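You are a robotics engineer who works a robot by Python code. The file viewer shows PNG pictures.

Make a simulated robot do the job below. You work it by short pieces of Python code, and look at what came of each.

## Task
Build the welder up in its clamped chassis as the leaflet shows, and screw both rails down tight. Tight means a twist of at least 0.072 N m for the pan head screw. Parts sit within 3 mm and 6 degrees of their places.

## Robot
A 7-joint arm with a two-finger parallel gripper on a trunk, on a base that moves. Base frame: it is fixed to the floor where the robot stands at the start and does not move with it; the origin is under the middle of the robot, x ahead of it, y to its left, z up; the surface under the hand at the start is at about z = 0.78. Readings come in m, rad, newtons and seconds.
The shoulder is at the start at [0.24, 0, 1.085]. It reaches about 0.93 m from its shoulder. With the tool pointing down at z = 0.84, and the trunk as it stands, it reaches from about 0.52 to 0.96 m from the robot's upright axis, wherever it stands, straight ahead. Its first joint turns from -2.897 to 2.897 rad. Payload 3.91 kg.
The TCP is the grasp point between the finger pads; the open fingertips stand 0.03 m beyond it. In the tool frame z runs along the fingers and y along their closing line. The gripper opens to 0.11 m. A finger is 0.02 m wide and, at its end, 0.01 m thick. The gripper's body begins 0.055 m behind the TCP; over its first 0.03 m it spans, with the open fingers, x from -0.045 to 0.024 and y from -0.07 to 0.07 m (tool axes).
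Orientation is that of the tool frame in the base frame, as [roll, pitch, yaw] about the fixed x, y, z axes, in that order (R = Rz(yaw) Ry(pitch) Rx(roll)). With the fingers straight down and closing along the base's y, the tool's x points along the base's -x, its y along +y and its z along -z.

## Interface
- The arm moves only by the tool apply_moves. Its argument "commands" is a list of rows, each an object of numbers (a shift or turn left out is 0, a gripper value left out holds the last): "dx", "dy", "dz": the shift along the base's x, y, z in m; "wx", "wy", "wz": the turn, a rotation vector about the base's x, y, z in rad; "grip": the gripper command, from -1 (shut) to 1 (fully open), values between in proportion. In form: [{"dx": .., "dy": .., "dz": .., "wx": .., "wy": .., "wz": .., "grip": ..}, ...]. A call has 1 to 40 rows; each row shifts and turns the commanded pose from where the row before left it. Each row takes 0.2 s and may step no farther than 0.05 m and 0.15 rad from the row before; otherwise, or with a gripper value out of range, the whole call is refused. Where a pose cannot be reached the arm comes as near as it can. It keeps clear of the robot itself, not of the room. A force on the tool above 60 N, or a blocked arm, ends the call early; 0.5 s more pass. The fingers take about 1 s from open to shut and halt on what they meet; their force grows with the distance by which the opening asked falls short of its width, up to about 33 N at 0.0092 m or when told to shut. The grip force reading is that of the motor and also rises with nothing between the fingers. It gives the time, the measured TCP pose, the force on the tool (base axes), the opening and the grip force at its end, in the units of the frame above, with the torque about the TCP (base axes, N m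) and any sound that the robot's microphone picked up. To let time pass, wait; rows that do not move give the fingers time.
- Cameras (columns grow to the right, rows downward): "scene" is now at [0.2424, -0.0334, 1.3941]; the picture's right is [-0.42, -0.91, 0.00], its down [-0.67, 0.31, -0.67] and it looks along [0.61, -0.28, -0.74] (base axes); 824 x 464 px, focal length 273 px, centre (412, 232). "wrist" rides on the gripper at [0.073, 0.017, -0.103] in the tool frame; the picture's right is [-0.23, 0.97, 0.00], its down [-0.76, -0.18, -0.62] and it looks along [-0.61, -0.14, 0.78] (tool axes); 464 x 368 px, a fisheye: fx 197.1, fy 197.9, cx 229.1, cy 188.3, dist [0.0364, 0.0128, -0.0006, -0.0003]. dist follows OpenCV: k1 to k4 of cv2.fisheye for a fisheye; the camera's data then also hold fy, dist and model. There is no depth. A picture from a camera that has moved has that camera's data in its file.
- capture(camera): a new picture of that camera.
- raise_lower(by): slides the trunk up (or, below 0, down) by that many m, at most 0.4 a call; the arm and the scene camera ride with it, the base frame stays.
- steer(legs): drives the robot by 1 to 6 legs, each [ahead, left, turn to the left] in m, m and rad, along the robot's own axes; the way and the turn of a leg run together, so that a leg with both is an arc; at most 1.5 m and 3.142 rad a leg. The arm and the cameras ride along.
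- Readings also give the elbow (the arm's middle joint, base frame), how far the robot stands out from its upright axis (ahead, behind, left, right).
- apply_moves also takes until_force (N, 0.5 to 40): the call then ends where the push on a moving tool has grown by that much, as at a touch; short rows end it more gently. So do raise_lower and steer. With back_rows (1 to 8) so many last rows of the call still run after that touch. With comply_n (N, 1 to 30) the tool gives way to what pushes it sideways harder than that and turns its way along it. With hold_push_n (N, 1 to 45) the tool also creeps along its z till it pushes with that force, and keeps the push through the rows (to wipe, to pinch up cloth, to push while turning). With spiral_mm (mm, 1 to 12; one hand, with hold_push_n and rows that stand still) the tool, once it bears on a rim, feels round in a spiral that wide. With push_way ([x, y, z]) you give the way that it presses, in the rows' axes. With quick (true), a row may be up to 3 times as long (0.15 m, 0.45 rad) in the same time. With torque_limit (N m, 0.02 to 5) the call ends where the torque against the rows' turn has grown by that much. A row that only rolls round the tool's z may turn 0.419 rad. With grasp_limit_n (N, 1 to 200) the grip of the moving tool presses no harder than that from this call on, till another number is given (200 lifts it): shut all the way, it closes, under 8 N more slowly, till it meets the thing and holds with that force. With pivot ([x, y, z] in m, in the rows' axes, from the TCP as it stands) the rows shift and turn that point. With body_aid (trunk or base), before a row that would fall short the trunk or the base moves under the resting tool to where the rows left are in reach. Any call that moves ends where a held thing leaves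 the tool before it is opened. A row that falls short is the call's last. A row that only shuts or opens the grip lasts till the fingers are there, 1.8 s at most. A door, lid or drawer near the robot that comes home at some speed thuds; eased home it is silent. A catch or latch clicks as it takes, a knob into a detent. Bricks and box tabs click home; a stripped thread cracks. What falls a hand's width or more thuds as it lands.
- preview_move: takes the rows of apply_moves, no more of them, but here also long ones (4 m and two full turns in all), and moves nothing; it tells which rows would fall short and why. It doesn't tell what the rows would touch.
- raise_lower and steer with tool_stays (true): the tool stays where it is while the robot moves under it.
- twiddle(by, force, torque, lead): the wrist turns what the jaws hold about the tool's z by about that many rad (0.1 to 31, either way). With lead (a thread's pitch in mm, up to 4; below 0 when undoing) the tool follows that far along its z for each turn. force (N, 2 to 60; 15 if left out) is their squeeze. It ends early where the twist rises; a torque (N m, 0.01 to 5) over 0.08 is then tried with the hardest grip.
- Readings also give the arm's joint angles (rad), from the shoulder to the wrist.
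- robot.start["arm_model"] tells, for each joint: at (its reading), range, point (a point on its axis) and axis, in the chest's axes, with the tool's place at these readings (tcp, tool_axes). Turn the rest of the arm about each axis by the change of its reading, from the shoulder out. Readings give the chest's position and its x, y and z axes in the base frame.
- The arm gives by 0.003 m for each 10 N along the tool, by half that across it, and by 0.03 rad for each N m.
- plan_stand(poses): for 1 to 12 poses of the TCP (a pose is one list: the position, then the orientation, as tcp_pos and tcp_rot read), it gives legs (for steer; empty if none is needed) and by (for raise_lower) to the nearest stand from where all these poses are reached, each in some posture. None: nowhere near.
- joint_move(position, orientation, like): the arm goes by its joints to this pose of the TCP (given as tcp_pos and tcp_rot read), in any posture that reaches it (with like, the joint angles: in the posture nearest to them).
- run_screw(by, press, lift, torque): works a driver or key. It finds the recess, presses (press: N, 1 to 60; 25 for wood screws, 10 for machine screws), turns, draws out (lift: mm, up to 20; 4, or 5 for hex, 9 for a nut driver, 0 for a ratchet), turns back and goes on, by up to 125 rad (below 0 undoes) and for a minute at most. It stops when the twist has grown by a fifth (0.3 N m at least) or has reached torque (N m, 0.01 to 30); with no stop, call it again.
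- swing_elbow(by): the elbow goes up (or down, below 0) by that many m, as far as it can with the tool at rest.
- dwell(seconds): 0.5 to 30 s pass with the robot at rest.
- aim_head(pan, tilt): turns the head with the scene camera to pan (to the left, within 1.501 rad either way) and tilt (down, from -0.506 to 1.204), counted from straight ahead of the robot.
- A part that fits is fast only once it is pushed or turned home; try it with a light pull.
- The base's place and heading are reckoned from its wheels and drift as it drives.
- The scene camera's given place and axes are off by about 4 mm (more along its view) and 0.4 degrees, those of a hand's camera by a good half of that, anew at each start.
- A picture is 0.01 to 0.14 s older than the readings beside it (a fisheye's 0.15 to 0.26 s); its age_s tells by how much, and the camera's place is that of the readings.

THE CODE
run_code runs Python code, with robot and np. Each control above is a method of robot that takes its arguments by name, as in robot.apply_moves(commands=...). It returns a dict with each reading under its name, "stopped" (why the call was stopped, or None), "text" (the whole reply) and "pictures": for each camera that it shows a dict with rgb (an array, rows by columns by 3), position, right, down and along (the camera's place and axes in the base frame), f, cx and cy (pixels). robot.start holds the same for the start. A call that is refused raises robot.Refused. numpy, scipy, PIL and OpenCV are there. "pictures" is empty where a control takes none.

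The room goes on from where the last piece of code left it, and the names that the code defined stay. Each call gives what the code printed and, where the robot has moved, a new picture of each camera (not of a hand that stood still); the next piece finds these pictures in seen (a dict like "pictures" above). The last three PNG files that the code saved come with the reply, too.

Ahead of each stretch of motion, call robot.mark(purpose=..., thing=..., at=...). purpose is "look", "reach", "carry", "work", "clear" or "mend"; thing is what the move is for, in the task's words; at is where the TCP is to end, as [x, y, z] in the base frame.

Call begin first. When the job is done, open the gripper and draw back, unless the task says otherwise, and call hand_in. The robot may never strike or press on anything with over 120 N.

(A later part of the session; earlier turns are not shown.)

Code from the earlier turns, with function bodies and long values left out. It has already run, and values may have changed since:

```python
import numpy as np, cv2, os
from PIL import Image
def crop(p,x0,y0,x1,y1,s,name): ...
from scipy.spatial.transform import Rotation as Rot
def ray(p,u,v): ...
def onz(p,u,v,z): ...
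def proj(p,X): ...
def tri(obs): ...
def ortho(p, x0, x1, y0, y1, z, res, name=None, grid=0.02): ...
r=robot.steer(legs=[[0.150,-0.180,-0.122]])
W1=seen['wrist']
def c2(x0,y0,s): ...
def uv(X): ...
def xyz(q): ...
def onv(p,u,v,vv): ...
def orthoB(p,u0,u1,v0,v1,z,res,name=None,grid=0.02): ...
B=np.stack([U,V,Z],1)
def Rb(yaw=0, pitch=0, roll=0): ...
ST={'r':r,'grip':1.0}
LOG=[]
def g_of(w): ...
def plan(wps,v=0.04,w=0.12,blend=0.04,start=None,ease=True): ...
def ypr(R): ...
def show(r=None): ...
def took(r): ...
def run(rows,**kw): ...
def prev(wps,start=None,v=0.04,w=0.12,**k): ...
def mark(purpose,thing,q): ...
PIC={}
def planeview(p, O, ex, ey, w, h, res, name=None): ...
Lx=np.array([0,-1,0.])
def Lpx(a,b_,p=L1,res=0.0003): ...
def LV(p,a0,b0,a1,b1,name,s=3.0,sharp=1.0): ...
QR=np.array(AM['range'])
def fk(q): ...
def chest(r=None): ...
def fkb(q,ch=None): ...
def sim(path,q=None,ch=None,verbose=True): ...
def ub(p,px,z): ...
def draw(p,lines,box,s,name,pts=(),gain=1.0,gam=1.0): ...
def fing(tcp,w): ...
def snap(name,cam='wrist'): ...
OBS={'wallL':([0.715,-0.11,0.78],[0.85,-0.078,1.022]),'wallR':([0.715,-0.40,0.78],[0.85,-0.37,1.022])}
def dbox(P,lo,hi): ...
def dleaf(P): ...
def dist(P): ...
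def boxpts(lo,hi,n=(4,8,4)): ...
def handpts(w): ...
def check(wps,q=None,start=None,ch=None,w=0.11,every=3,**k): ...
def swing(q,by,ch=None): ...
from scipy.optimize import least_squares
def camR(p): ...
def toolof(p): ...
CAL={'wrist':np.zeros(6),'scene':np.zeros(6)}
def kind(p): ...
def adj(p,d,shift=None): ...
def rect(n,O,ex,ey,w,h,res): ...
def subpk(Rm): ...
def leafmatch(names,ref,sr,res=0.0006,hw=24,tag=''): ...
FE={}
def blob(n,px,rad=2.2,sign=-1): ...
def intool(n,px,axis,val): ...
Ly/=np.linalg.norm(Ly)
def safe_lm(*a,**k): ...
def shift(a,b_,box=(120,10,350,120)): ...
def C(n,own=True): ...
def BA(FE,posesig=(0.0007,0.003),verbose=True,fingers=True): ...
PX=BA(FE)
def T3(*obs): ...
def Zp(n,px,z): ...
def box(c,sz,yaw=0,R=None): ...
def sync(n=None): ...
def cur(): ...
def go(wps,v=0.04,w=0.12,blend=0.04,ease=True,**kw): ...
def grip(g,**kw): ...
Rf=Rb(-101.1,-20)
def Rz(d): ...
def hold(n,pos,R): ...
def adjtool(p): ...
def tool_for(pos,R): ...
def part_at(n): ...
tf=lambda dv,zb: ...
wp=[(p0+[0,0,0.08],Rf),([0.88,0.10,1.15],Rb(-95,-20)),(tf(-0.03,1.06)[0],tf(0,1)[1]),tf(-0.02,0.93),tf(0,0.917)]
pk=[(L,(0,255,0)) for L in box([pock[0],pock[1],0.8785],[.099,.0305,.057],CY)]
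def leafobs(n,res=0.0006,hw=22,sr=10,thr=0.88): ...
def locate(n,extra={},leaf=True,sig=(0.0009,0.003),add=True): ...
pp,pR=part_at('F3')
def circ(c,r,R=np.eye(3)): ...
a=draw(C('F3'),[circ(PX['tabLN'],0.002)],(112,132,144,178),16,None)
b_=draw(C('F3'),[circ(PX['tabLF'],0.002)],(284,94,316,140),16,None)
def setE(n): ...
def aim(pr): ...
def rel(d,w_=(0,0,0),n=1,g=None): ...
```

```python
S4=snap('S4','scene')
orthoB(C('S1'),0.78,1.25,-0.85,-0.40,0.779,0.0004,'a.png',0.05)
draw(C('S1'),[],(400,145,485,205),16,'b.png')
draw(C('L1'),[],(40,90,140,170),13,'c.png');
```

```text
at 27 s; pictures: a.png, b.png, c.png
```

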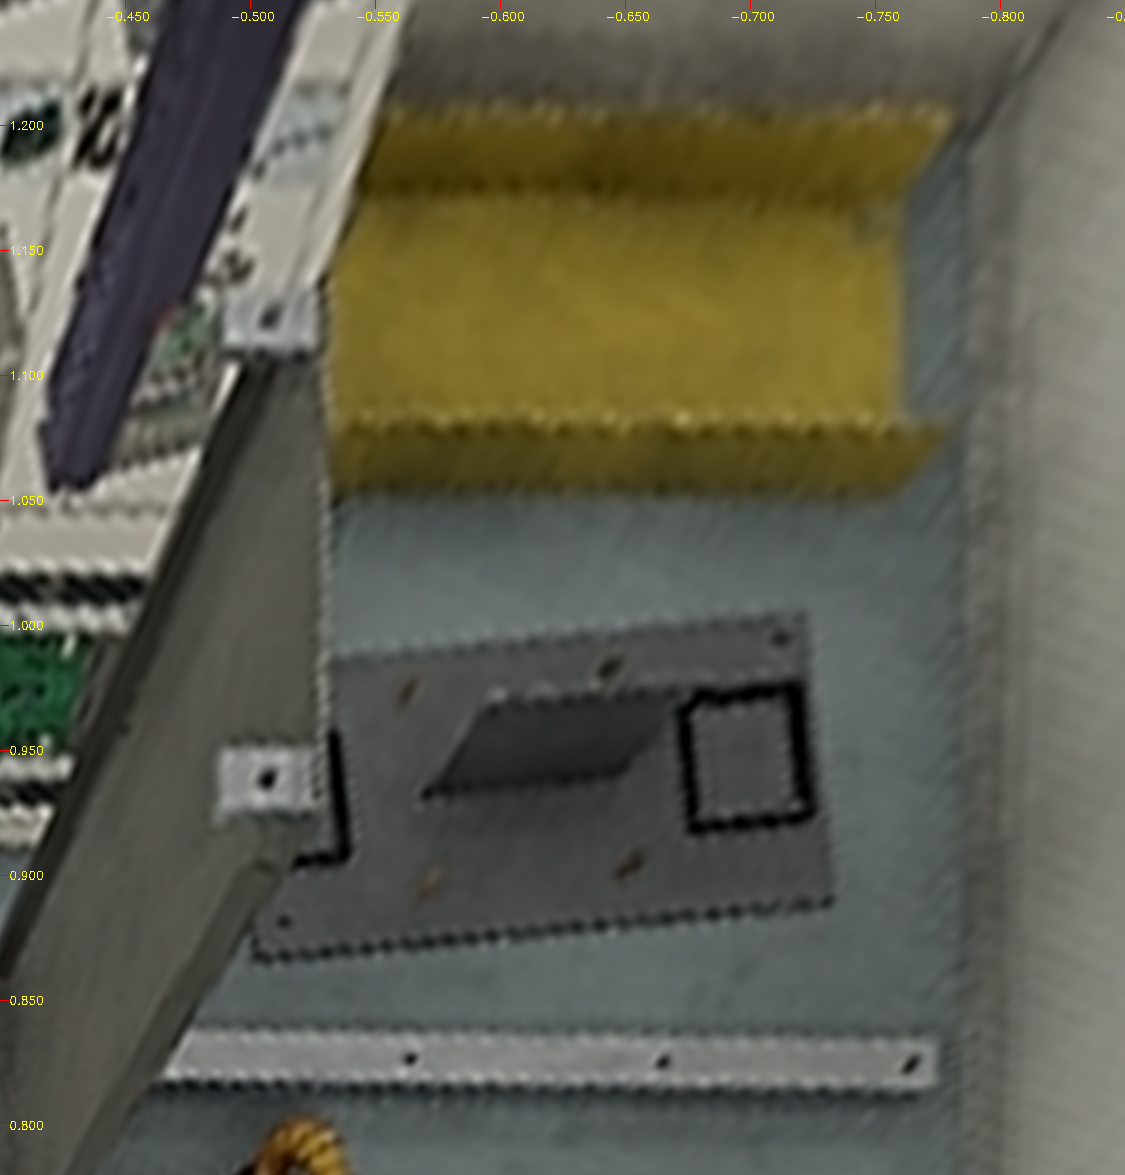

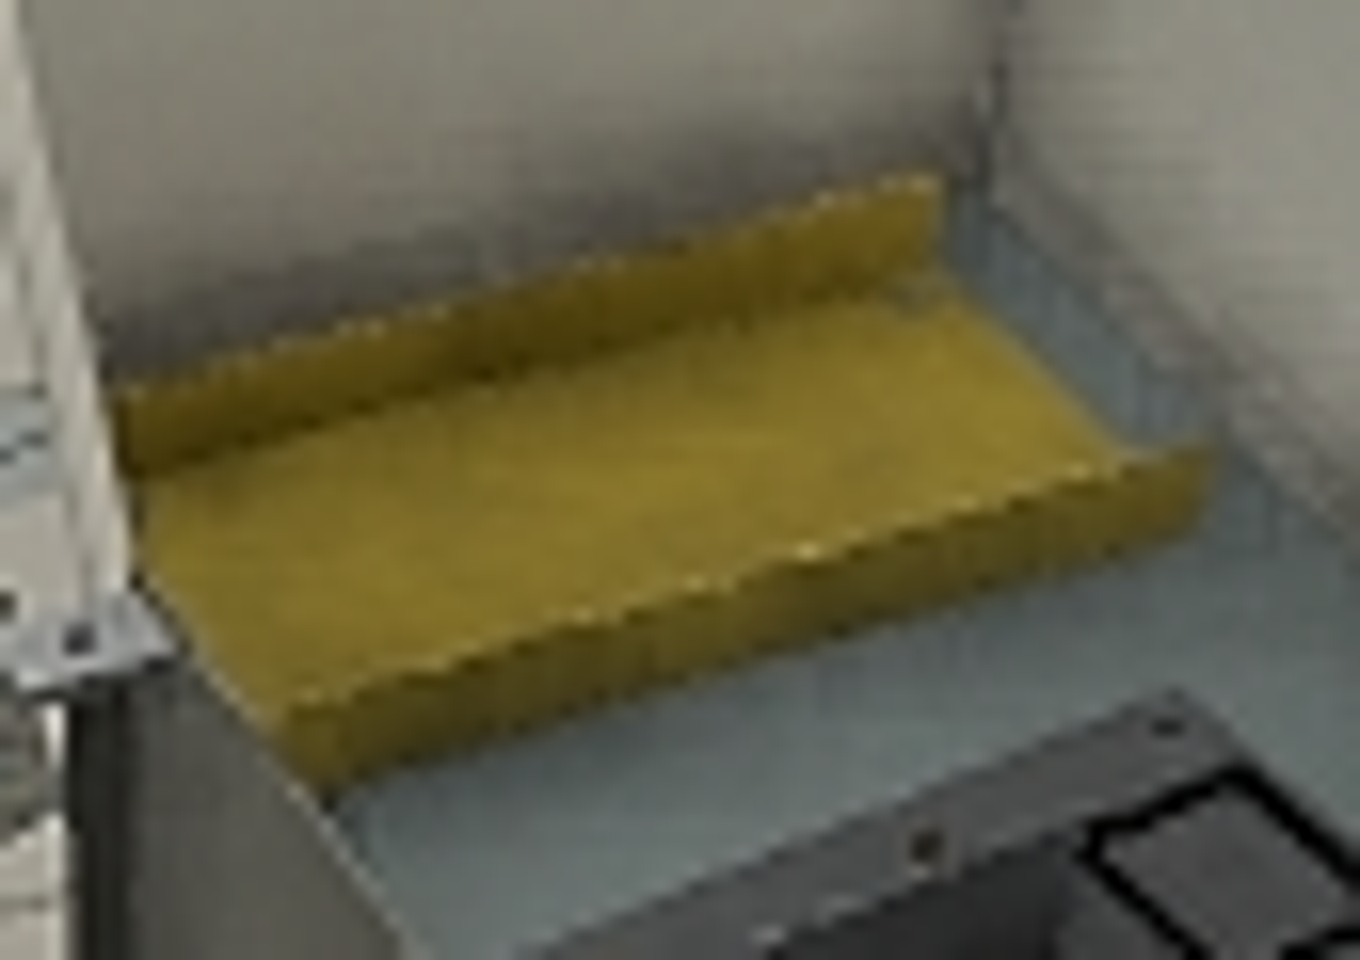

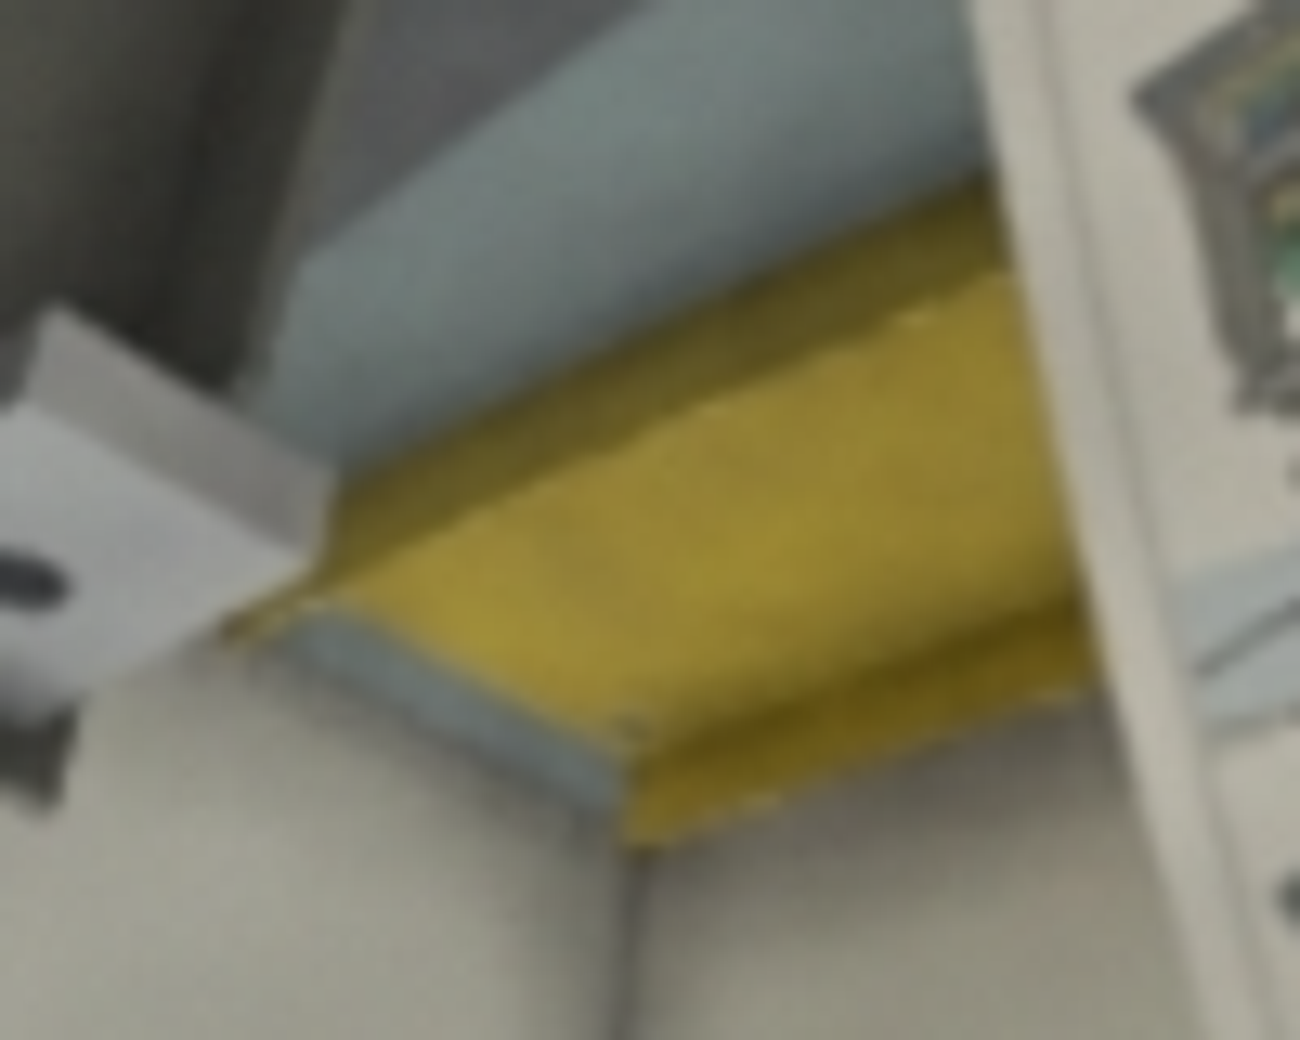

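```python
for px in [(522,337),(575,405),(548,370)]: print(Zp('S4',px,0.0))
Q=lambda i:np.array(LOG[i]['joint angles'])
for i,L in enumerate(LOG): print(i,L['time'],L['joint angles'])
def PO(i): return uv(np.array(LOG[i]['tcp_pos'])), B.T@Rot.from_euler('xyz',LOG[i]['tcp_rot']).as_matrix()
cases=[(np.array(r['joint angles']),plan([([0.83,-0.285,1.11],Rb(0,25)),([0.915,-0.31,1.04],Rb(0,38))],start=W1['tcp'])[1],Q(0)),
 (Q(0),plan([([0.965,-0.195,1.014],Rb(0,52))],start=PO(0),v=0.03)[1],Q(1)),
 (Q(1),plan([([0.87,-0.19,1.10],Rb(-20,20)),([0.80,-0.187,1.09],Rb(-60,0))],start=PO(1))[1],Q(2)),
 (Q(3),plan([([0.82,0.0,1.11],Rb(-85,-10)),([0.9388,0.2371,0.9939],Rf),([0.9488,0.2571,0.9289],Rf)],start=PO(3))[1],Q(4)),
 (Q(5),plan([PO(6)],start=PO(5),v=0.025)[1],Q(6)),
 (Q(7),plan(wp,start=PO(7),blend=0.03)[1],Q(8))]
QL=QR+np.array([-0.0349,0.0349])
def sim2(path,q,k,m,pw=1,ch=None):
    q=np.array(q,float); out=[]
    for p,R in path:
        p1,R1,pts,axs=fkb(q,ch); J=np.r_[np.cross(axs,p1-pts).T,axs.T]; n=np.linalg.svd(J)[2][-1]
        gq=np.maximum(0,m-(q-QL[:,0]))**pw-np.maximum(0,m-(QL[:,1]-q))**pw
        q=q+n*np.clip(k*(n@gq),-0.15,0.15)
        o=sim0([(p,R)],q,ch)[0]; q=o[0]; out.append(o)
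    return out
sim0=sim
best=[]
for m in (0.15,0.2,0.25,0.3,0.4,0.5,0.6):
    for k in (0.1,0.25,0.5,1,2,4):
        e=[sim2(pa_,q,k,m)[-1][0][1]-qe[1] for q,pa_,qe in cases]; best.append((float(np.sum(np.square(e))),m,k,np.round(e,2)))
for x in sorted(best,key=lambda x:x[0])[:6]: print(x)
print([round(sim0(pa_,q)[-1][0][1]-qe[1],2) for q,pa_,qe in cases])
```

```text
[ 0.6519 -0.9373  0.    ]
[ 0.3189 -0.9492  0.    ]
[ 0.4768 -0.9447  0.    ]
0 4.6 [1.375, 1.607, -1.272, 2.054, -1.822, 1.312, -2.428]
1 6.3 [1.138, 1.541, -1.403, 2.136, -2.292, 1.241, -2.056]
2 9.7 [1.136, 1.892, -1.197, 1.986, -1.114, 1.761, -1.127]
3 10.6 [1.208, 2.094, -1.307, 1.984, -0.984, 1.578, -1.236]
4 14.2 [-0.005, 1.658, -1.6, 1.143, -1.398, 1.241, -0.229]
5 15.5 [-0.075, 1.925, -2.053, 1.147, -0.909, 0.986, -0.353]
6 16.7 [-0.089, 1.847, -2.089, 1.147, -0.958, 0.913, -0.346]
7 18.1 [-0.089, 1.847, -2.089, 1.147, -0.958, 0.911, -0.344]
8 22.8 [1.136, 1.606, -1.243, 2.159, -1.189, 1.517, -0.478]
9 25.8 [1.159, 1.536, -1.353, 2.21, -1.3, 1.45, -0.489]
10 27.5 [1.161, 1.524, -1.384, 2.215, -1.328, 1.436, -0.487]
(0.002906956108778128, 0.4, 0.5, array([ 0.03,  0.02,  0.01,  0.01, -0.01,  0.04]))
(0.0030870723813686005, 0.4, 1, array([ 0.03,  0.02,  0.02, -0.03, -0.02, -0.  ]))
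(0.0035234477959307006, 0.5, 0.5, array([ 0.01,  0.02,  0.01, -0.04, -0.03,  0.02]))
(0.003919640030636063, 0.6, 0.25, array([ 0.  ,  0.02, -0.02, -0.01, -0.03,  0.05]))
(0.004583719151312493, 0.3, 2, array([ 0.05,  0.02,  0.02,  0.01, -0.  , -0.04]))
(0.00579190767176365, 0.3, 1, array([0.05, 0.02, 0.01, 0.03, 0.  , 0.04]))
[np.float64(-0.01), np.float64(0.02), np.float64(-0.13), np.float64(0.17), np.float64(0.01), np.float64(0.31)]
at 27 s; pictures: none, as the robot has not moved
```

```python
def sim(path,q=None,ch=None,verbose=False): return sim2(path,q if q is not None else ST['r']['joint angles'],0.7,0.4,ch=ch)
OBS['fan']=([0.732,-0.1265,0.78],[0.831,-0.096,0.943])
OBS['wallL']=([0.714,-0.091,0.78],[0.85,-0.077,1.027]); OBS['wallR']=([0.712,-0.399,0.78],[0.848,-0.385,1.027])
OBS['tabLN']=([0.718,-0.1035,1.017],[0.736,-0.078,1.025]); OBS['tabLF']=([0.828,-0.104,1.017],[0.846,-0.078,1.025])
OBS['tabRN']=([0.717,-0.398,1.017],[0.735,-0.372,1.025]); OBS['tabRF']=([0.826,-0.398,1.017],[0.844,-0.372,1.025])
OBS['side']=([-1,-1.2,0],[2,-0.945,2.5]); OBS['back']=([1.25,-1,0],[1.4,1,2.5])
c,Cc=chest(); print(c)
Rd=Rb(-90,0); pf=cur()[0]
qa_,ea=check([(pf+[0,-0.02,0.06],Rb(-91,-20)),([0.80,-0.2,1.10],Rd)],every=0)
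for dz in (0,0.08):
  for dvB in (-0.26,-0.30):
    chB=(c+[0,dvB,dz],Cc); print('--',dz,dvB)
    qb_,eb=check([([1.0,-0.62,1.0],Rd),([1.053,-0.657,0.90],Rd),([1.053,-0.657,0.818],Rd)],qa_,(ea[0]+[0,dvB,dz],ea[1]),chB,every=0,w=0.02)
    qc_,ec=check([([1.053,-0.657,0.90],Rd),([0.85,-0.60,1.10],Rd),([0.721,-0.25+dvB,1.11],Rd)],qb_,eb,chB,every=0,w=0.02)
  for dvA in (0,0.04):
    chA=(c+[0,dvA,dz],Cc); print('-- A',dz,dvA)
    q_,e_=check([([0.721,-0.255,1.0],Rd),([0.721,-0.262,0.83],Rd)],qc_,(ec[0]+[0,dvA-dvB,0],Rd),chA,every=0,w=0.02)
    q_,e_=check([([0.75,-0.24,1.10],Rd),([0.9,0.08,1.10],Rd),([0.99,0.1,0.93],Rd),([0.99,0.1,0.825],Rd)],q_,e_,chA,every=0,w=0.05)
    q_,e_=check([([0.99,0.1,0.93],Rd),([0.9,0.08,1.12],Rd),([0.79,-0.24,1.12],Rd),([0.79,-0.25,0.85],Rd)],q_,e_,chA,every=0,w=0.05)
    q_,e_=check([([0.79,-0.24,1.10],Rd),([0.81,0.04,1.10],Rb(-90,20)),([0.81,0.04,0.86],Rb(-90,25))],q_,e_,chA,every=0,w=0.03)
```

```text
[ 0.2988 -0.1669  1.084 ]
rows 7 min {'up': 0.099, 'fore': 0.041, 'wrist': 0.039, 'fing': 0.004, 'body': 0.014, 'cam': 0.035} maxerr 0.0000 qend [ 1.16  1.9  -1.18  1.96 -1.11  1.79 -0.64] el [ 0.566 -0.46   1.212]
-- 0 -0.26
rows 14 min {'up': 0.137, 'fore': 0.136, 'wrist': 0.13, 'fing': 0.071, 'body': 0.108, 'cam': 0.067} maxerr 0.0000 qend [ 0.72  1.52 -1.69  0.74 -1.52  1.46 -1.54] el [ 0.694 -0.634  1.062]
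rows 15 min {'up': 0.124, 'fore': 0.134, 'wrist': 0.138, 'fing': 0.114, 'body': 0.125, 'cam': 0.078} maxerr 0.0001 qend [ 1.47  1.94 -1.06  2.15 -0.98  1.76 -0.73] el [ 0.465 -0.751  1.23 ]
-- 0 -0.3
rows 13 min {'up': 0.116, 'fore': 0.126, 'wrist': 0.13, 'fing': 0.105, 'body': 0.119, 'cam': 0.067} maxerr 0.0000 qend [ 0.72  1.53 -1.69  0.86 -1.53  1.45 -1.42] el [ 0.694 -0.674  1.064]
rows 15 min {'up': 0.083, 'fore': 0.093, 'wrist': 0.138, 'fing': 0.151, 'body': 0.125, 'cam': 0.078} maxerr 0.0000 qend [ 1.47  1.93 -1.06  2.15 -0.98  1.76 -0.73] el [ 0.467 -0.792  1.226]
-- A 0 0
rows 9 min {'up': 0.196, 'fore': 0.017, 'wrist': 0.055, 'fing': 0.105, 'body': 0.064, 'cam': 0.03} maxerr 0.0000 qend [ 1.47  1.61 -1.74  2.36 -1.67  1.42 -0.67] el [ 0.474 -0.52   1.091]
rows 25 min {'up': 0.018, 'fore': -0.028, 'wrist': 0.056, 'fing': 0.043, 'body': 0.066, 'cam': 0.029} maxerr 0.0000 qend [ 0.13  1.56 -1.72  1.1  -1.51  1.44 -0.6 ] el [ 0.76  -0.176  1.076]
rows 25 min {'up': 0.023, 'fore': -0.017, 'wrist': 0.072, 'fing': 0.063, 'body': 0.076, 'cam': 0.018} maxerr 0.0000 qend [ 1.29  1.62 -1.68  2.16 -1.59  1.46 -0.7 ] el [ 0.533 -0.502  1.096]
rows 21 min {'up': 0.089, 'fore': 0.009, 'wrist': 0.073, 'fing': 0.042, 'body': 0.076, 'cam': 0.021} maxerr 0.0000 qend [ 0.23  1.81 -1.87  1.79 -1.43  1.67 -0.07] el [ 0.75  -0.212  1.158]
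-- A 0 0.04
rows 9 min {'up': 0.215, 'fore': 0.026, 'wrist': 0.055, 'fing': 0.104, 'body': 0.064, 'cam': 0.03} maxerr 0.0000 qend [ 1.56  1.58 -1.73  2.32 -1.67  1.45 -0.8 ] el [ 0.441 -0.485  1.083]
rows 25 min {'up': 0.013, 'fore': -0.027, 'wrist': 0.056, 'fing': 0.043, 'body': 0.066, 'cam': 0.029} maxerr 0.0000 qend [ 0.24  1.57 -1.72  1.19 -1.52  1.43 -0.61] el [ 0.757 -0.173  1.077]
rows 25 min {'up': 0.018, 'fore': -0.016, 'wrist': 0.072, 'fing': 0.063, 'body': 0.076, 'cam': 0.018} maxerr 0.0000 qend [ 1.37  1.61 -1.68  2.13 -1.59  1.46 -0.81] el [ 0.507 -0.471  1.096]
rows 21 min {'up': 0.085, 'fore': 0.018, 'wrist': 0.073, 'fing': 0.042, 'body': 0.076, 'cam': 0.021} maxerr 0.0000 qend [ 0.34  1.81 -1.85  1.87 -1.46  1.67 -0.09] el [ 0.743 -0.21   1.159]
-- 0.08 -0.26
rows 15 min {'up': 0.137, 'fore': 0.135, 'wrist': 0.13, 'fing': 0.12, 'body': 0.117, 'cam': 0.068} maxerr 0.0001 qend [ 0.66  1.4  -1.69  0.61 -1.57  1.36 -1.6 ] el [ 0.702 -0.612  1.098]
rows 15 min {'up': 0.11, 'fore': 0.12, 'wrist': 0.138, 'fing': 0.114, 'body': 0.125, 'cam': 0.078} maxerr 0.0001 qend [ 1.47  1.84 -1.22  2.28 -1.14  1.65 -0.69] el [ 0.468 -0.765  1.27 ]
-- 0.08 -0.3
rows 14 min {'up': 0.114, 'fore': 0.124, 'wrist': 0.13, 'fing': 0.136, 'body': 0.125, 'cam': 0.067} maxerr 0.0001 qend [ 0.67  1.41 -1.71  0.75 -1.58  1.36 -1.47] el [ 0.7   -0.657  1.1  ]
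rows 15 min {'up': 0.07, 'fore': 0.08, 'wrist': 0.138, 'fing': 0.151, 'body': 0.125, 'cam': 0.078} maxerr 0.0001 qend [ 1.47  1.83 -1.21  2.28 -1.14  1.66 -0.69] el [ 0.469 -0.805  1.268]
-- A 0.08 0
rows 9 min {'up': 0.203, 'fore': 0.019, 'wrist': 0.055, 'fing': 0.105, 'body': 0.064, 'cam': 0.03} maxerr 0.0000 qend [ 1.44  1.51 -1.94  2.3  -1.87  1.34 -0.66] el [ 0.481 -0.516  1.128]
rows 25 min {'up': 0.038, 'fore': -0.004, 'wrist': 0.056, 'fing': 0.043, 'body': 0.066, 'cam': 0.029} maxerr 0.0000 qend [ 0.1   1.45 -1.76  1.03 -1.58  1.34 -0.62] el [ 0.757 -0.164  1.112]
rows 25 min {'up': 0.047, 'fore': 0.007, 'wrist': 0.072, 'fing': 0.063, 'body': 0.076, 'cam': 0.018} maxerr 0.0000 qend [ 1.28  1.5  -1.84  2.12 -1.77  1.38 -0.7 ] el [ 0.538 -0.498  1.13 ]
rows 21 min {'up': 0.116, 'fore': 0.019, 'wrist': 0.073, 'fing': 0.042, 'body': 0.076, 'cam': 0.021} maxerr 0.0000 qend [ 0.19  1.68 -1.98  1.74 -1.54  1.59 -0.05] el [ 0.758 -0.201  1.19 ]
-- A 0.08 0.04
rows 9 min {'up': 0.221, 'fore': 0.028, 'wrist': 0.055, 'fing': 0.104, 'body': 0.064, 'cam': 0.03} maxerr 0.0000 qend [ 1.54  1.48 -1.92  2.25 -1.87  1.36 -0.8 ] el [ 0.447 -0.482  1.12 ]
rows 25 min {'up': 0.038, 'fore': -0.002, 'wrist': 0.056, 'fing': 0.043, 'body': 0.066, 'cam': 0.029} maxerr 0.0000 qend [ 0.21  1.45 -1.77  1.12 -1.59  1.34 -0.63] el [ 0.755 -0.162  1.114]
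rows 25 min {'up': 0.046, 'fore': 0.008, 'wrist': 0.072, 'fing': 0.063, 'body': 0.076, 'cam': 0.018} maxerr 0.0000 qend [ 1.36  1.5  -1.83  2.08 -1.76  1.38 -0.81] el [ 0.511 -0.468  1.13 ]
rows 21 min {'up': 0.114, 'fore': 0.027, 'wrist': 0.073, 'fing': 0.042, 'body': 0.076, 'cam': 0.021} maxerr 0.0000 qend [ 0.3   1.69 -1.97  1.82 -1.59  1.59 -0.06] el [ 0.752 -0.199  1.191]
at 27 s; pictures: none, as the robot has not moved
```

```python
def sph(p,c,r):
    d=xyz(c)-p['position']; d=uv(d/np.linalg.norm(d)); a=np.cross(d,[0,0,1]); a/=np.linalg.norm(a); b_=np.cross(d,a); t=np.linspace(0,2*np.pi,21)[:,None]
    return np.array(c)+r*(np.cos(t)*a+np.sin(t)*b_)
def armdraw(n,wn,name,box_,s):
    p=C(n); _,_,pts,_=fkb(PIC[n]['q'],PIC[n]['chest']); tp,tR=toolof(PIC[wn])
    Ls=[sph(p,pts[3],0.06),sph(p,pts[5],0.045)]+[sph(p,pts[3]+(pts[5]-pts[3])*t,0.035) for t in (0.25,0.45,0.65,0.8)]+[sph(p,pts[1]+(pts[3]-pts[1])*t,0.045) for t in (0.5,0.7)]
    Ls+=[(L,(0,255,0)) for L in box(tp+tR@[-0.0105,0,-0.07],[.069,.14,.03],R=tR)+box(tp+tR@[0.085,0.02,-0.118],[.045,.045,.045],R=tR)]
    draw(p,Ls,box_,s,name)
armdraw('S3','P1','a.png',(180,0,700,400),2.7); armdraw('S4','F5','b.png',(210,130,600,400),3.6); armdraw('S3','P1','c.png',(190,90,350,240),8)
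```

```text
at 27 s; pictures: a.png, b.png, c.png
```

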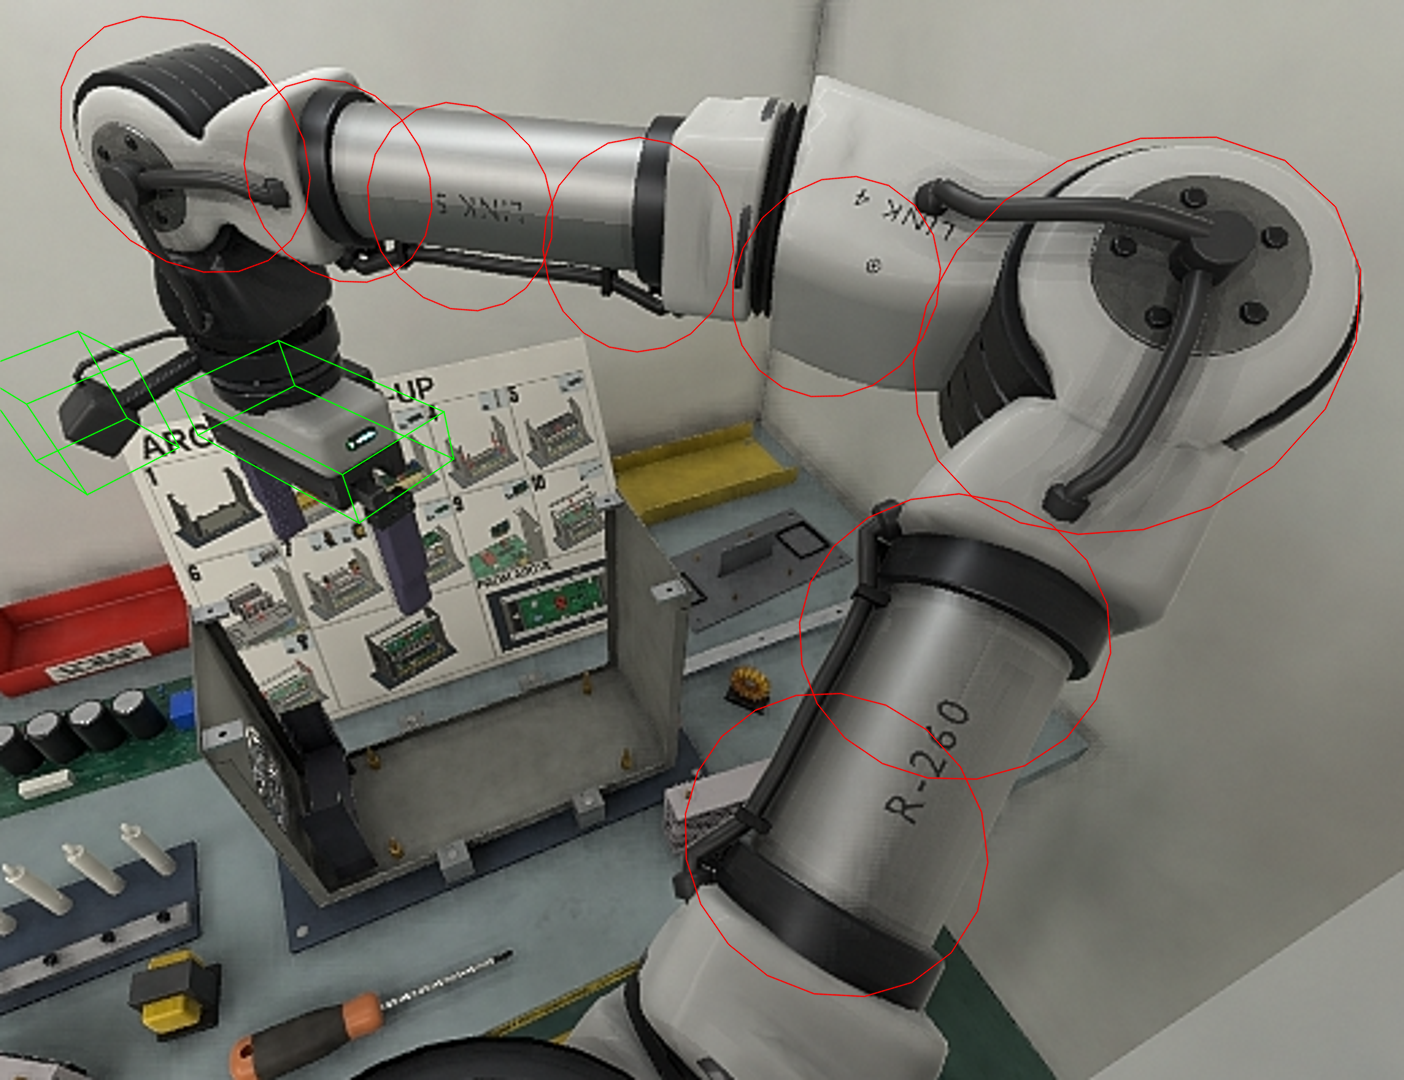

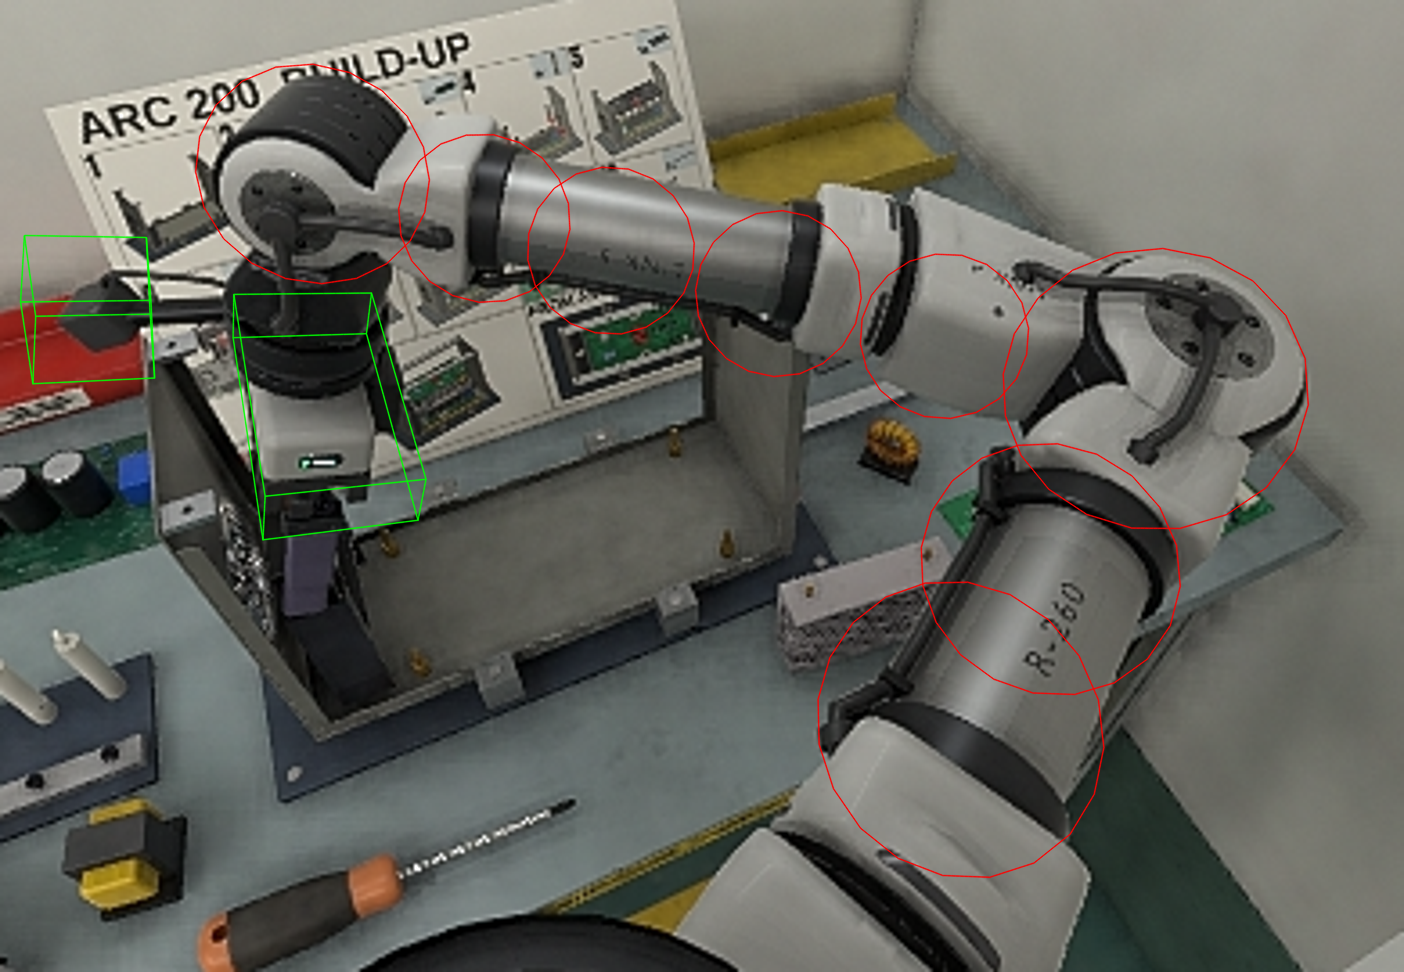

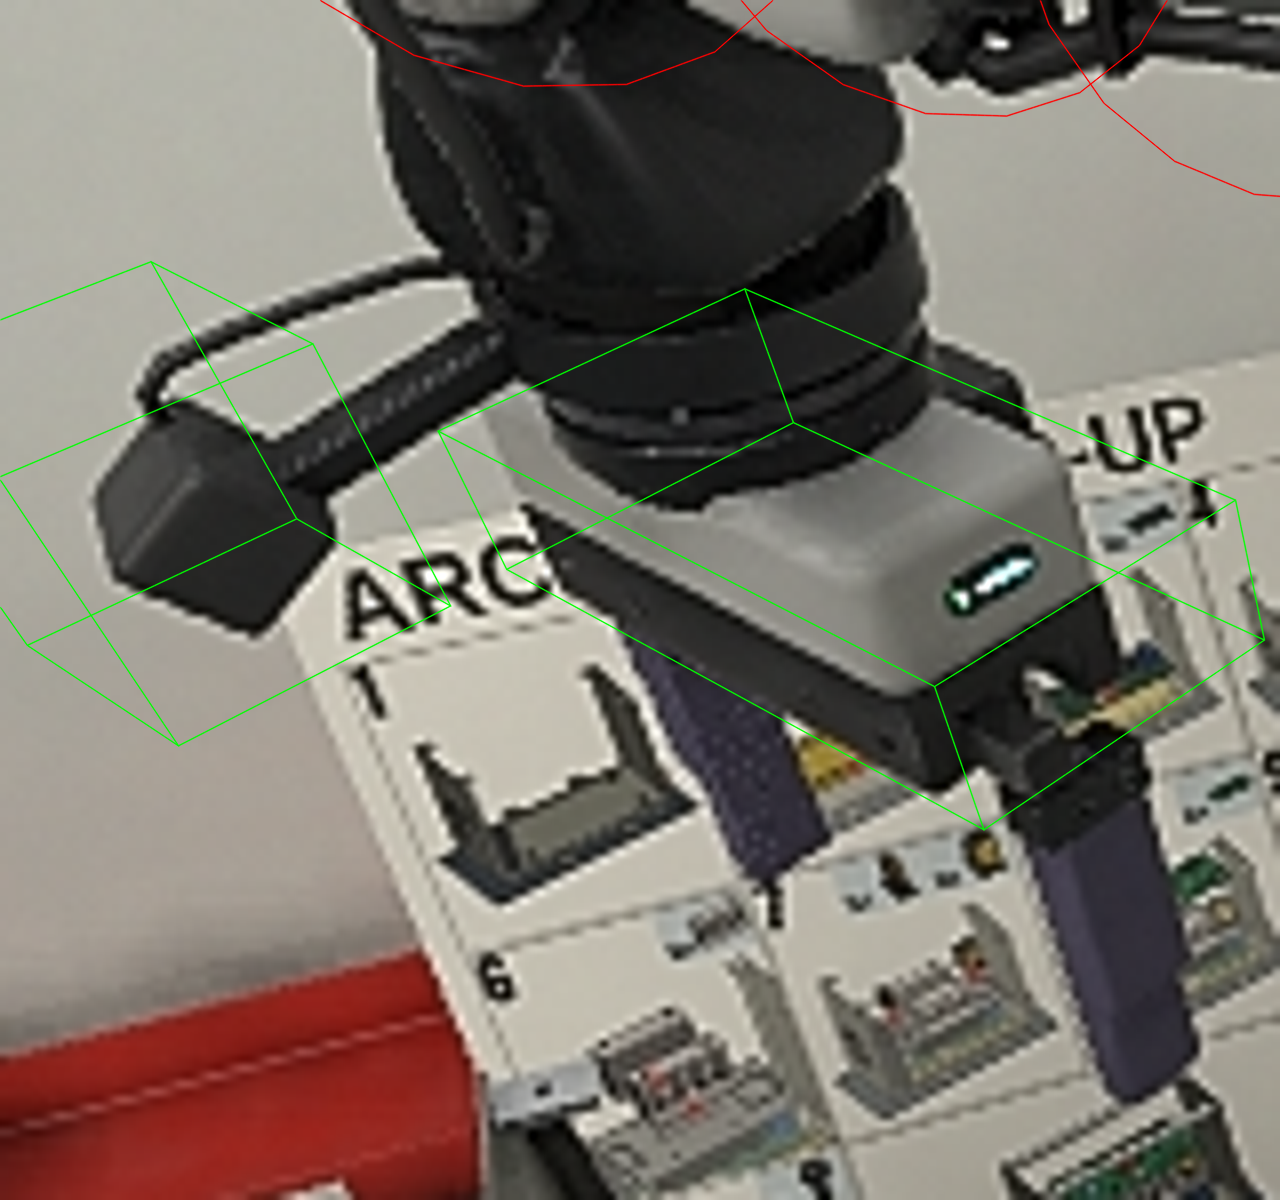

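```python
def handpts(w):
    return dict(fing=np.r_[boxpts([-.01,w/2,0.0],[.01,w/2+.01,.03],(3,2,7)),boxpts([-.01,-w/2-.01,0.0],[.01,-w/2,.03],(3,2,7)),boxpts([-.011,w/2,-.055],[.011,w/2+.017,0.005],(3,3,12)),boxpts([-.011,-w/2-.017,-.055],[.011,-w/2,0.005],(3,3,12))],
      body=np.r_[boxpts([-.045,-.07,-.085],[.024,.07,-.055],(8,15,4)),boxpts([-.048,-.07,-.105],[.026,.07,-.085],(8,15,3)),boxpts([-.035,-.035,-.17],[.035,.035,-.105],(5,5,7))],
      cam=np.r_[boxpts([.063,-.002,-.135],[.102,.042,-.093],(5,5,5)),boxpts([.03,.0,-.135],[.063,.025,-.11],(4,3,3))])
def check(wps,q=None,start=None,ch=None,w=0.11,every=0,part=None,**k):
    if start is None: start=ST['cmd']
    rows,path=plan(wps,start=start,**k); o=sim(path,q,ch); H=handpts(w); mins={}
    if part is not None: H['part']=ST['held'][0]+part@ST['held'][1].T
    for i,((p,R),(qq,el,wr,err)) in enumerate(zip(path,o)):
        _,_,pts,axs=fkb(qq,ch); fa_=(wr-pts[4])/np.linalg.norm(wr-pts[4]); ua=(pts[2]-pts[1])/np.linalg.norm(pts[2]-pts[1])
        d=dict(up=min(dist(np.linspace(pts[1],pts[1]+0.33*ua,15)).min()-0.045,dist(el[None])[0]-0.06),fore=dist(np.linspace(wr-0.32*fa_,wr,25)).min()-0.04,wrist=dist(wr[None])[0]-0.045)
        pv=path[i-1] if i else (start or cur())
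        for n,P in H.items(): d[n]=min(dist(p+P@R.T).min(),dist((p+P@R.T+pv[0]+P@pv[1].T)/2).min())
        for n in d: mins[n]=min(mins.get(n,9),d[n])
        if every and (i%every==0 or i==len(o)-1): print(i,p,np.round(qq,2),'el',np.round(el,3),'err %.4f'%err,{n:round(float(x),3) for n,x in d.items() if x<0.04})
    print('rows',len(rows),'min',{n:round(float(x),3) for n,x in mins.items()},'maxerr %.4f'%max(x[3] for x in o),'qend',np.round(o[-1][0],2),'el',np.round(o[-1][1],3))
    return o[-1][0],path[-1]
mark("clear","fan",[0.79,-0.20,1.10])
grip(g_of(0.106))
pf=cur()[0]
wp=[(pf+[0,-0.016,0.04],Rb(-91,-20),g_of(0.106)),([0.79,-0.20,1.02],Rd,g_of(0.06))]
go(wp,v=0.03)
F6=sync('F6')
took(robot.raise_lower(by=0.08))
F7=sync('F7')
draw(C('F6'),[],(100,0,360,200),5.5,'a.png',gain=1.5);
```

```text
t 28.2 tcp [ 0.7808 -0.1173  0.9473] ypr [-90.96 -20.34  -0.21] F [-0.3 -0.3  0.3] T [-0.01  0.02  0.03] w 0.1058 ff 0.1 stop None
   q [1.157, 1.524, -1.384, 2.213, -1.328, 1.435, -0.485] elbow [ 0.5801 -0.4836  1.0742] trunk [-0.6, 0.083]
   >> mean force: [-0.99, -1.13, -0.08]
   >> joints allow a turn about the tool's z of: [3.665, -2.443]
t 29.9 tcp [ 0.7906 -0.2006  1.0206] ypr [-90.05   0.11  -0.09] F [-1.1  0.7  0. ] T [ 0.   -0.01  0.02] w 0.0752 ff 0.7 stop None
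   q [1.182, 1.77, -1.286, 2.108, -1.251, 1.71, -0.585] elbow [ 0.5657 -0.4779  1.1637] trunk [-0.6, 0.083]
   >> joints allow a turn about the tool's z of: [2.094, -2.443]
   reading - aim mm [ 0.6 -0.6  0.6] deg [-0.11  0.09 -0.05]
t 31.6 tcp [ 0.7895 -0.1997  1.0999] ypr [-90.05   0.11  -0.09] F [ 0.  -0.4 -0.8] T [-0.02 -0.01  0.03] w 0.06 ff 0.1 stop None
   q [1.183, 1.772, -1.281, 2.108, -1.248, 1.71, -0.585] elbow [ 0.5654 -0.4748  1.2439] trunk [-0.68, 0.003]
at 32 s; pictures: scene, wrist, a.png
```

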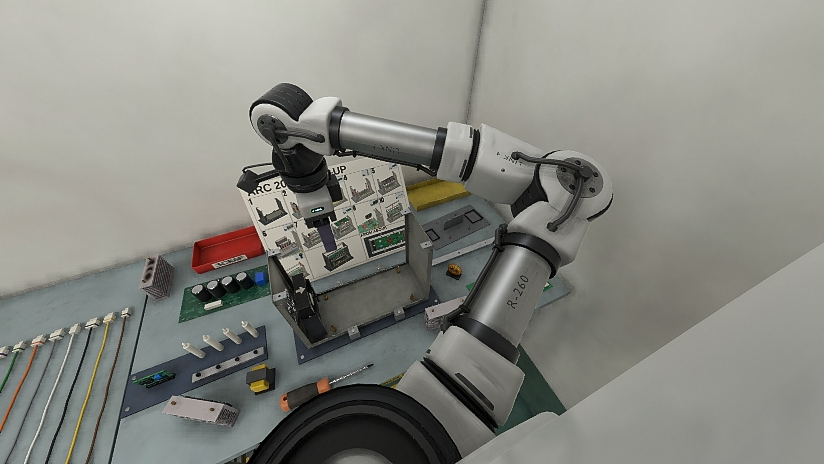

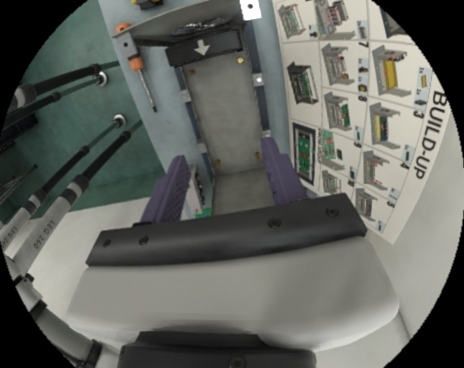

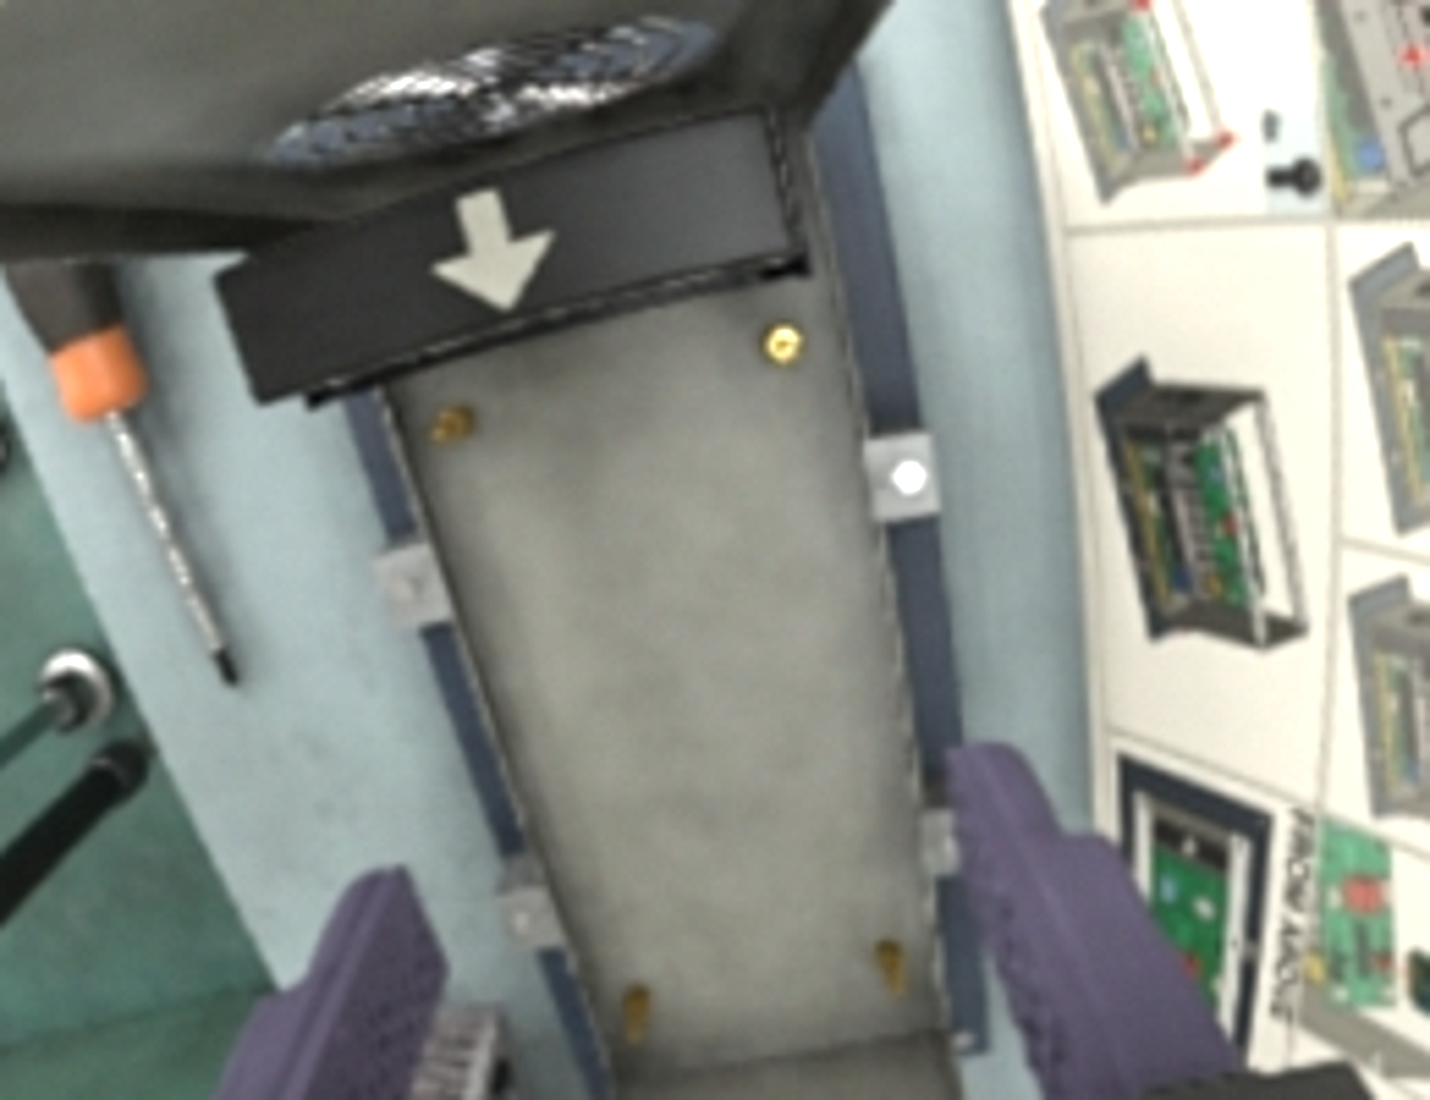

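```python
for n in ('F4','F5','F6','F7'): locate(n)
def tiles(items,half=9,s=16,name='a.png',gain=1.4,cols=4):
    # items: (pic, centre3d, lines); returns pixel converters
    ims=[];cv=[]
    for n,c_,Ls in items:
        m=proj(C(n),xyz(c_)); x0,y0=int(round(m[0]))-half,int(round(m[1]))-half
        p=dict(C(n)); pad=60; p['rgb']=np.pad(p['rgb'],((pad,pad),(pad,pad),(0,0))); p['cx']+=pad; p['cy']+=pad
        im=draw(p,Ls,(x0+pad,y0+pad,x0+2*half+pad,y0+2*half+pad),s,None,gain=gain); cv2.putText(im,n,(3,12),0,0.45,(255,255,0),1); ims.append(im); cv.append((n,x0,y0))
    while len(ims)%cols: ims.append(np.zeros_like(ims[0]))
    Image.fromarray(np.vstack([np.hstack(ims[i:i+cols]) for i in range(0,len(ims),cols)])).save(name)
    w_=int(2*half*s)
    def pick(X,Y):
        n,x0,y0=cv[int(Y//w_)*cols+int(X//w_)]; return n,(x0+(X%w_)/s-0.5,y0+(Y%w_)/s-0.5)
    return pick
PINS={'LN':[0.7335,-0.1445],'LF':[0.8283,-0.1452],'RN':[0.732,-0.355],'RF':[0.8268,-0.3556]}
def pinL(xy,z0=0.797,z1=0.805,z2=0.82,r0=0.004,r1=0.002): return [circ([*xy,z0],r0),(circ([*xy,z1],r0),(0,255,0)),([[*xy,z1],[*xy,z2]],(0,255,255))]
pk_=tiles([(n,[*PINS[k],0.808],pinL(PINS[k])) for n in ('F6','F7','P1','S1') for k in PINS],half=9,s=18)
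```

```text
F4 leaf 18 rms 0.10 {}
   tool [ 0.781  -0.1186  0.9604] [-90.63 -20.35   0.09] corr mm [ 1.5 -0.5 -1.1] deg [ 0.02 -0.04 -0.02] ('true-aim mm', array([ -9. ,  81.4, -59.6]), array([20.35, -0.2 , -0.64]))
F5 leaf 11 rms 0.05 {}
   tool [ 0.7814 -0.1183  0.9474] [-90.97 -20.3   -0.14] corr mm [ 1.1 -0.6 -0.2] deg [-0.01 -0.09 -0.05] ('true-aim mm', array([ -8.6,  81.7, -72.6]), array([20.3 , -0.03, -0.93]))
F6 leaf 31 rms 0.07 {}
   tool [ 0.791  -0.2003  1.0201] [-90.04   0.19  -0.02] corr mm [ 0.2 -0.4  0.2] deg [-0.03 -0.06 -0.  ] ('true-aim mm', array([ 1. , -0.3,  0.1]), array([-0.19,  0.02, -0.04]))
F7 leaf 40 rms 0.07 {}
   tool [ 0.7899 -0.2003  1.0994] [-90.     0.2   -0.08] corr mm [ 0.2 -0.2 -0.6] deg [ 0.   -0.01  0.  ] ('true-aim mm', array([-0.1, -0.3, 79.4]), array([-0.2 ,  0.08,  0.  ]))
at 32 s; pictures: a.png
```

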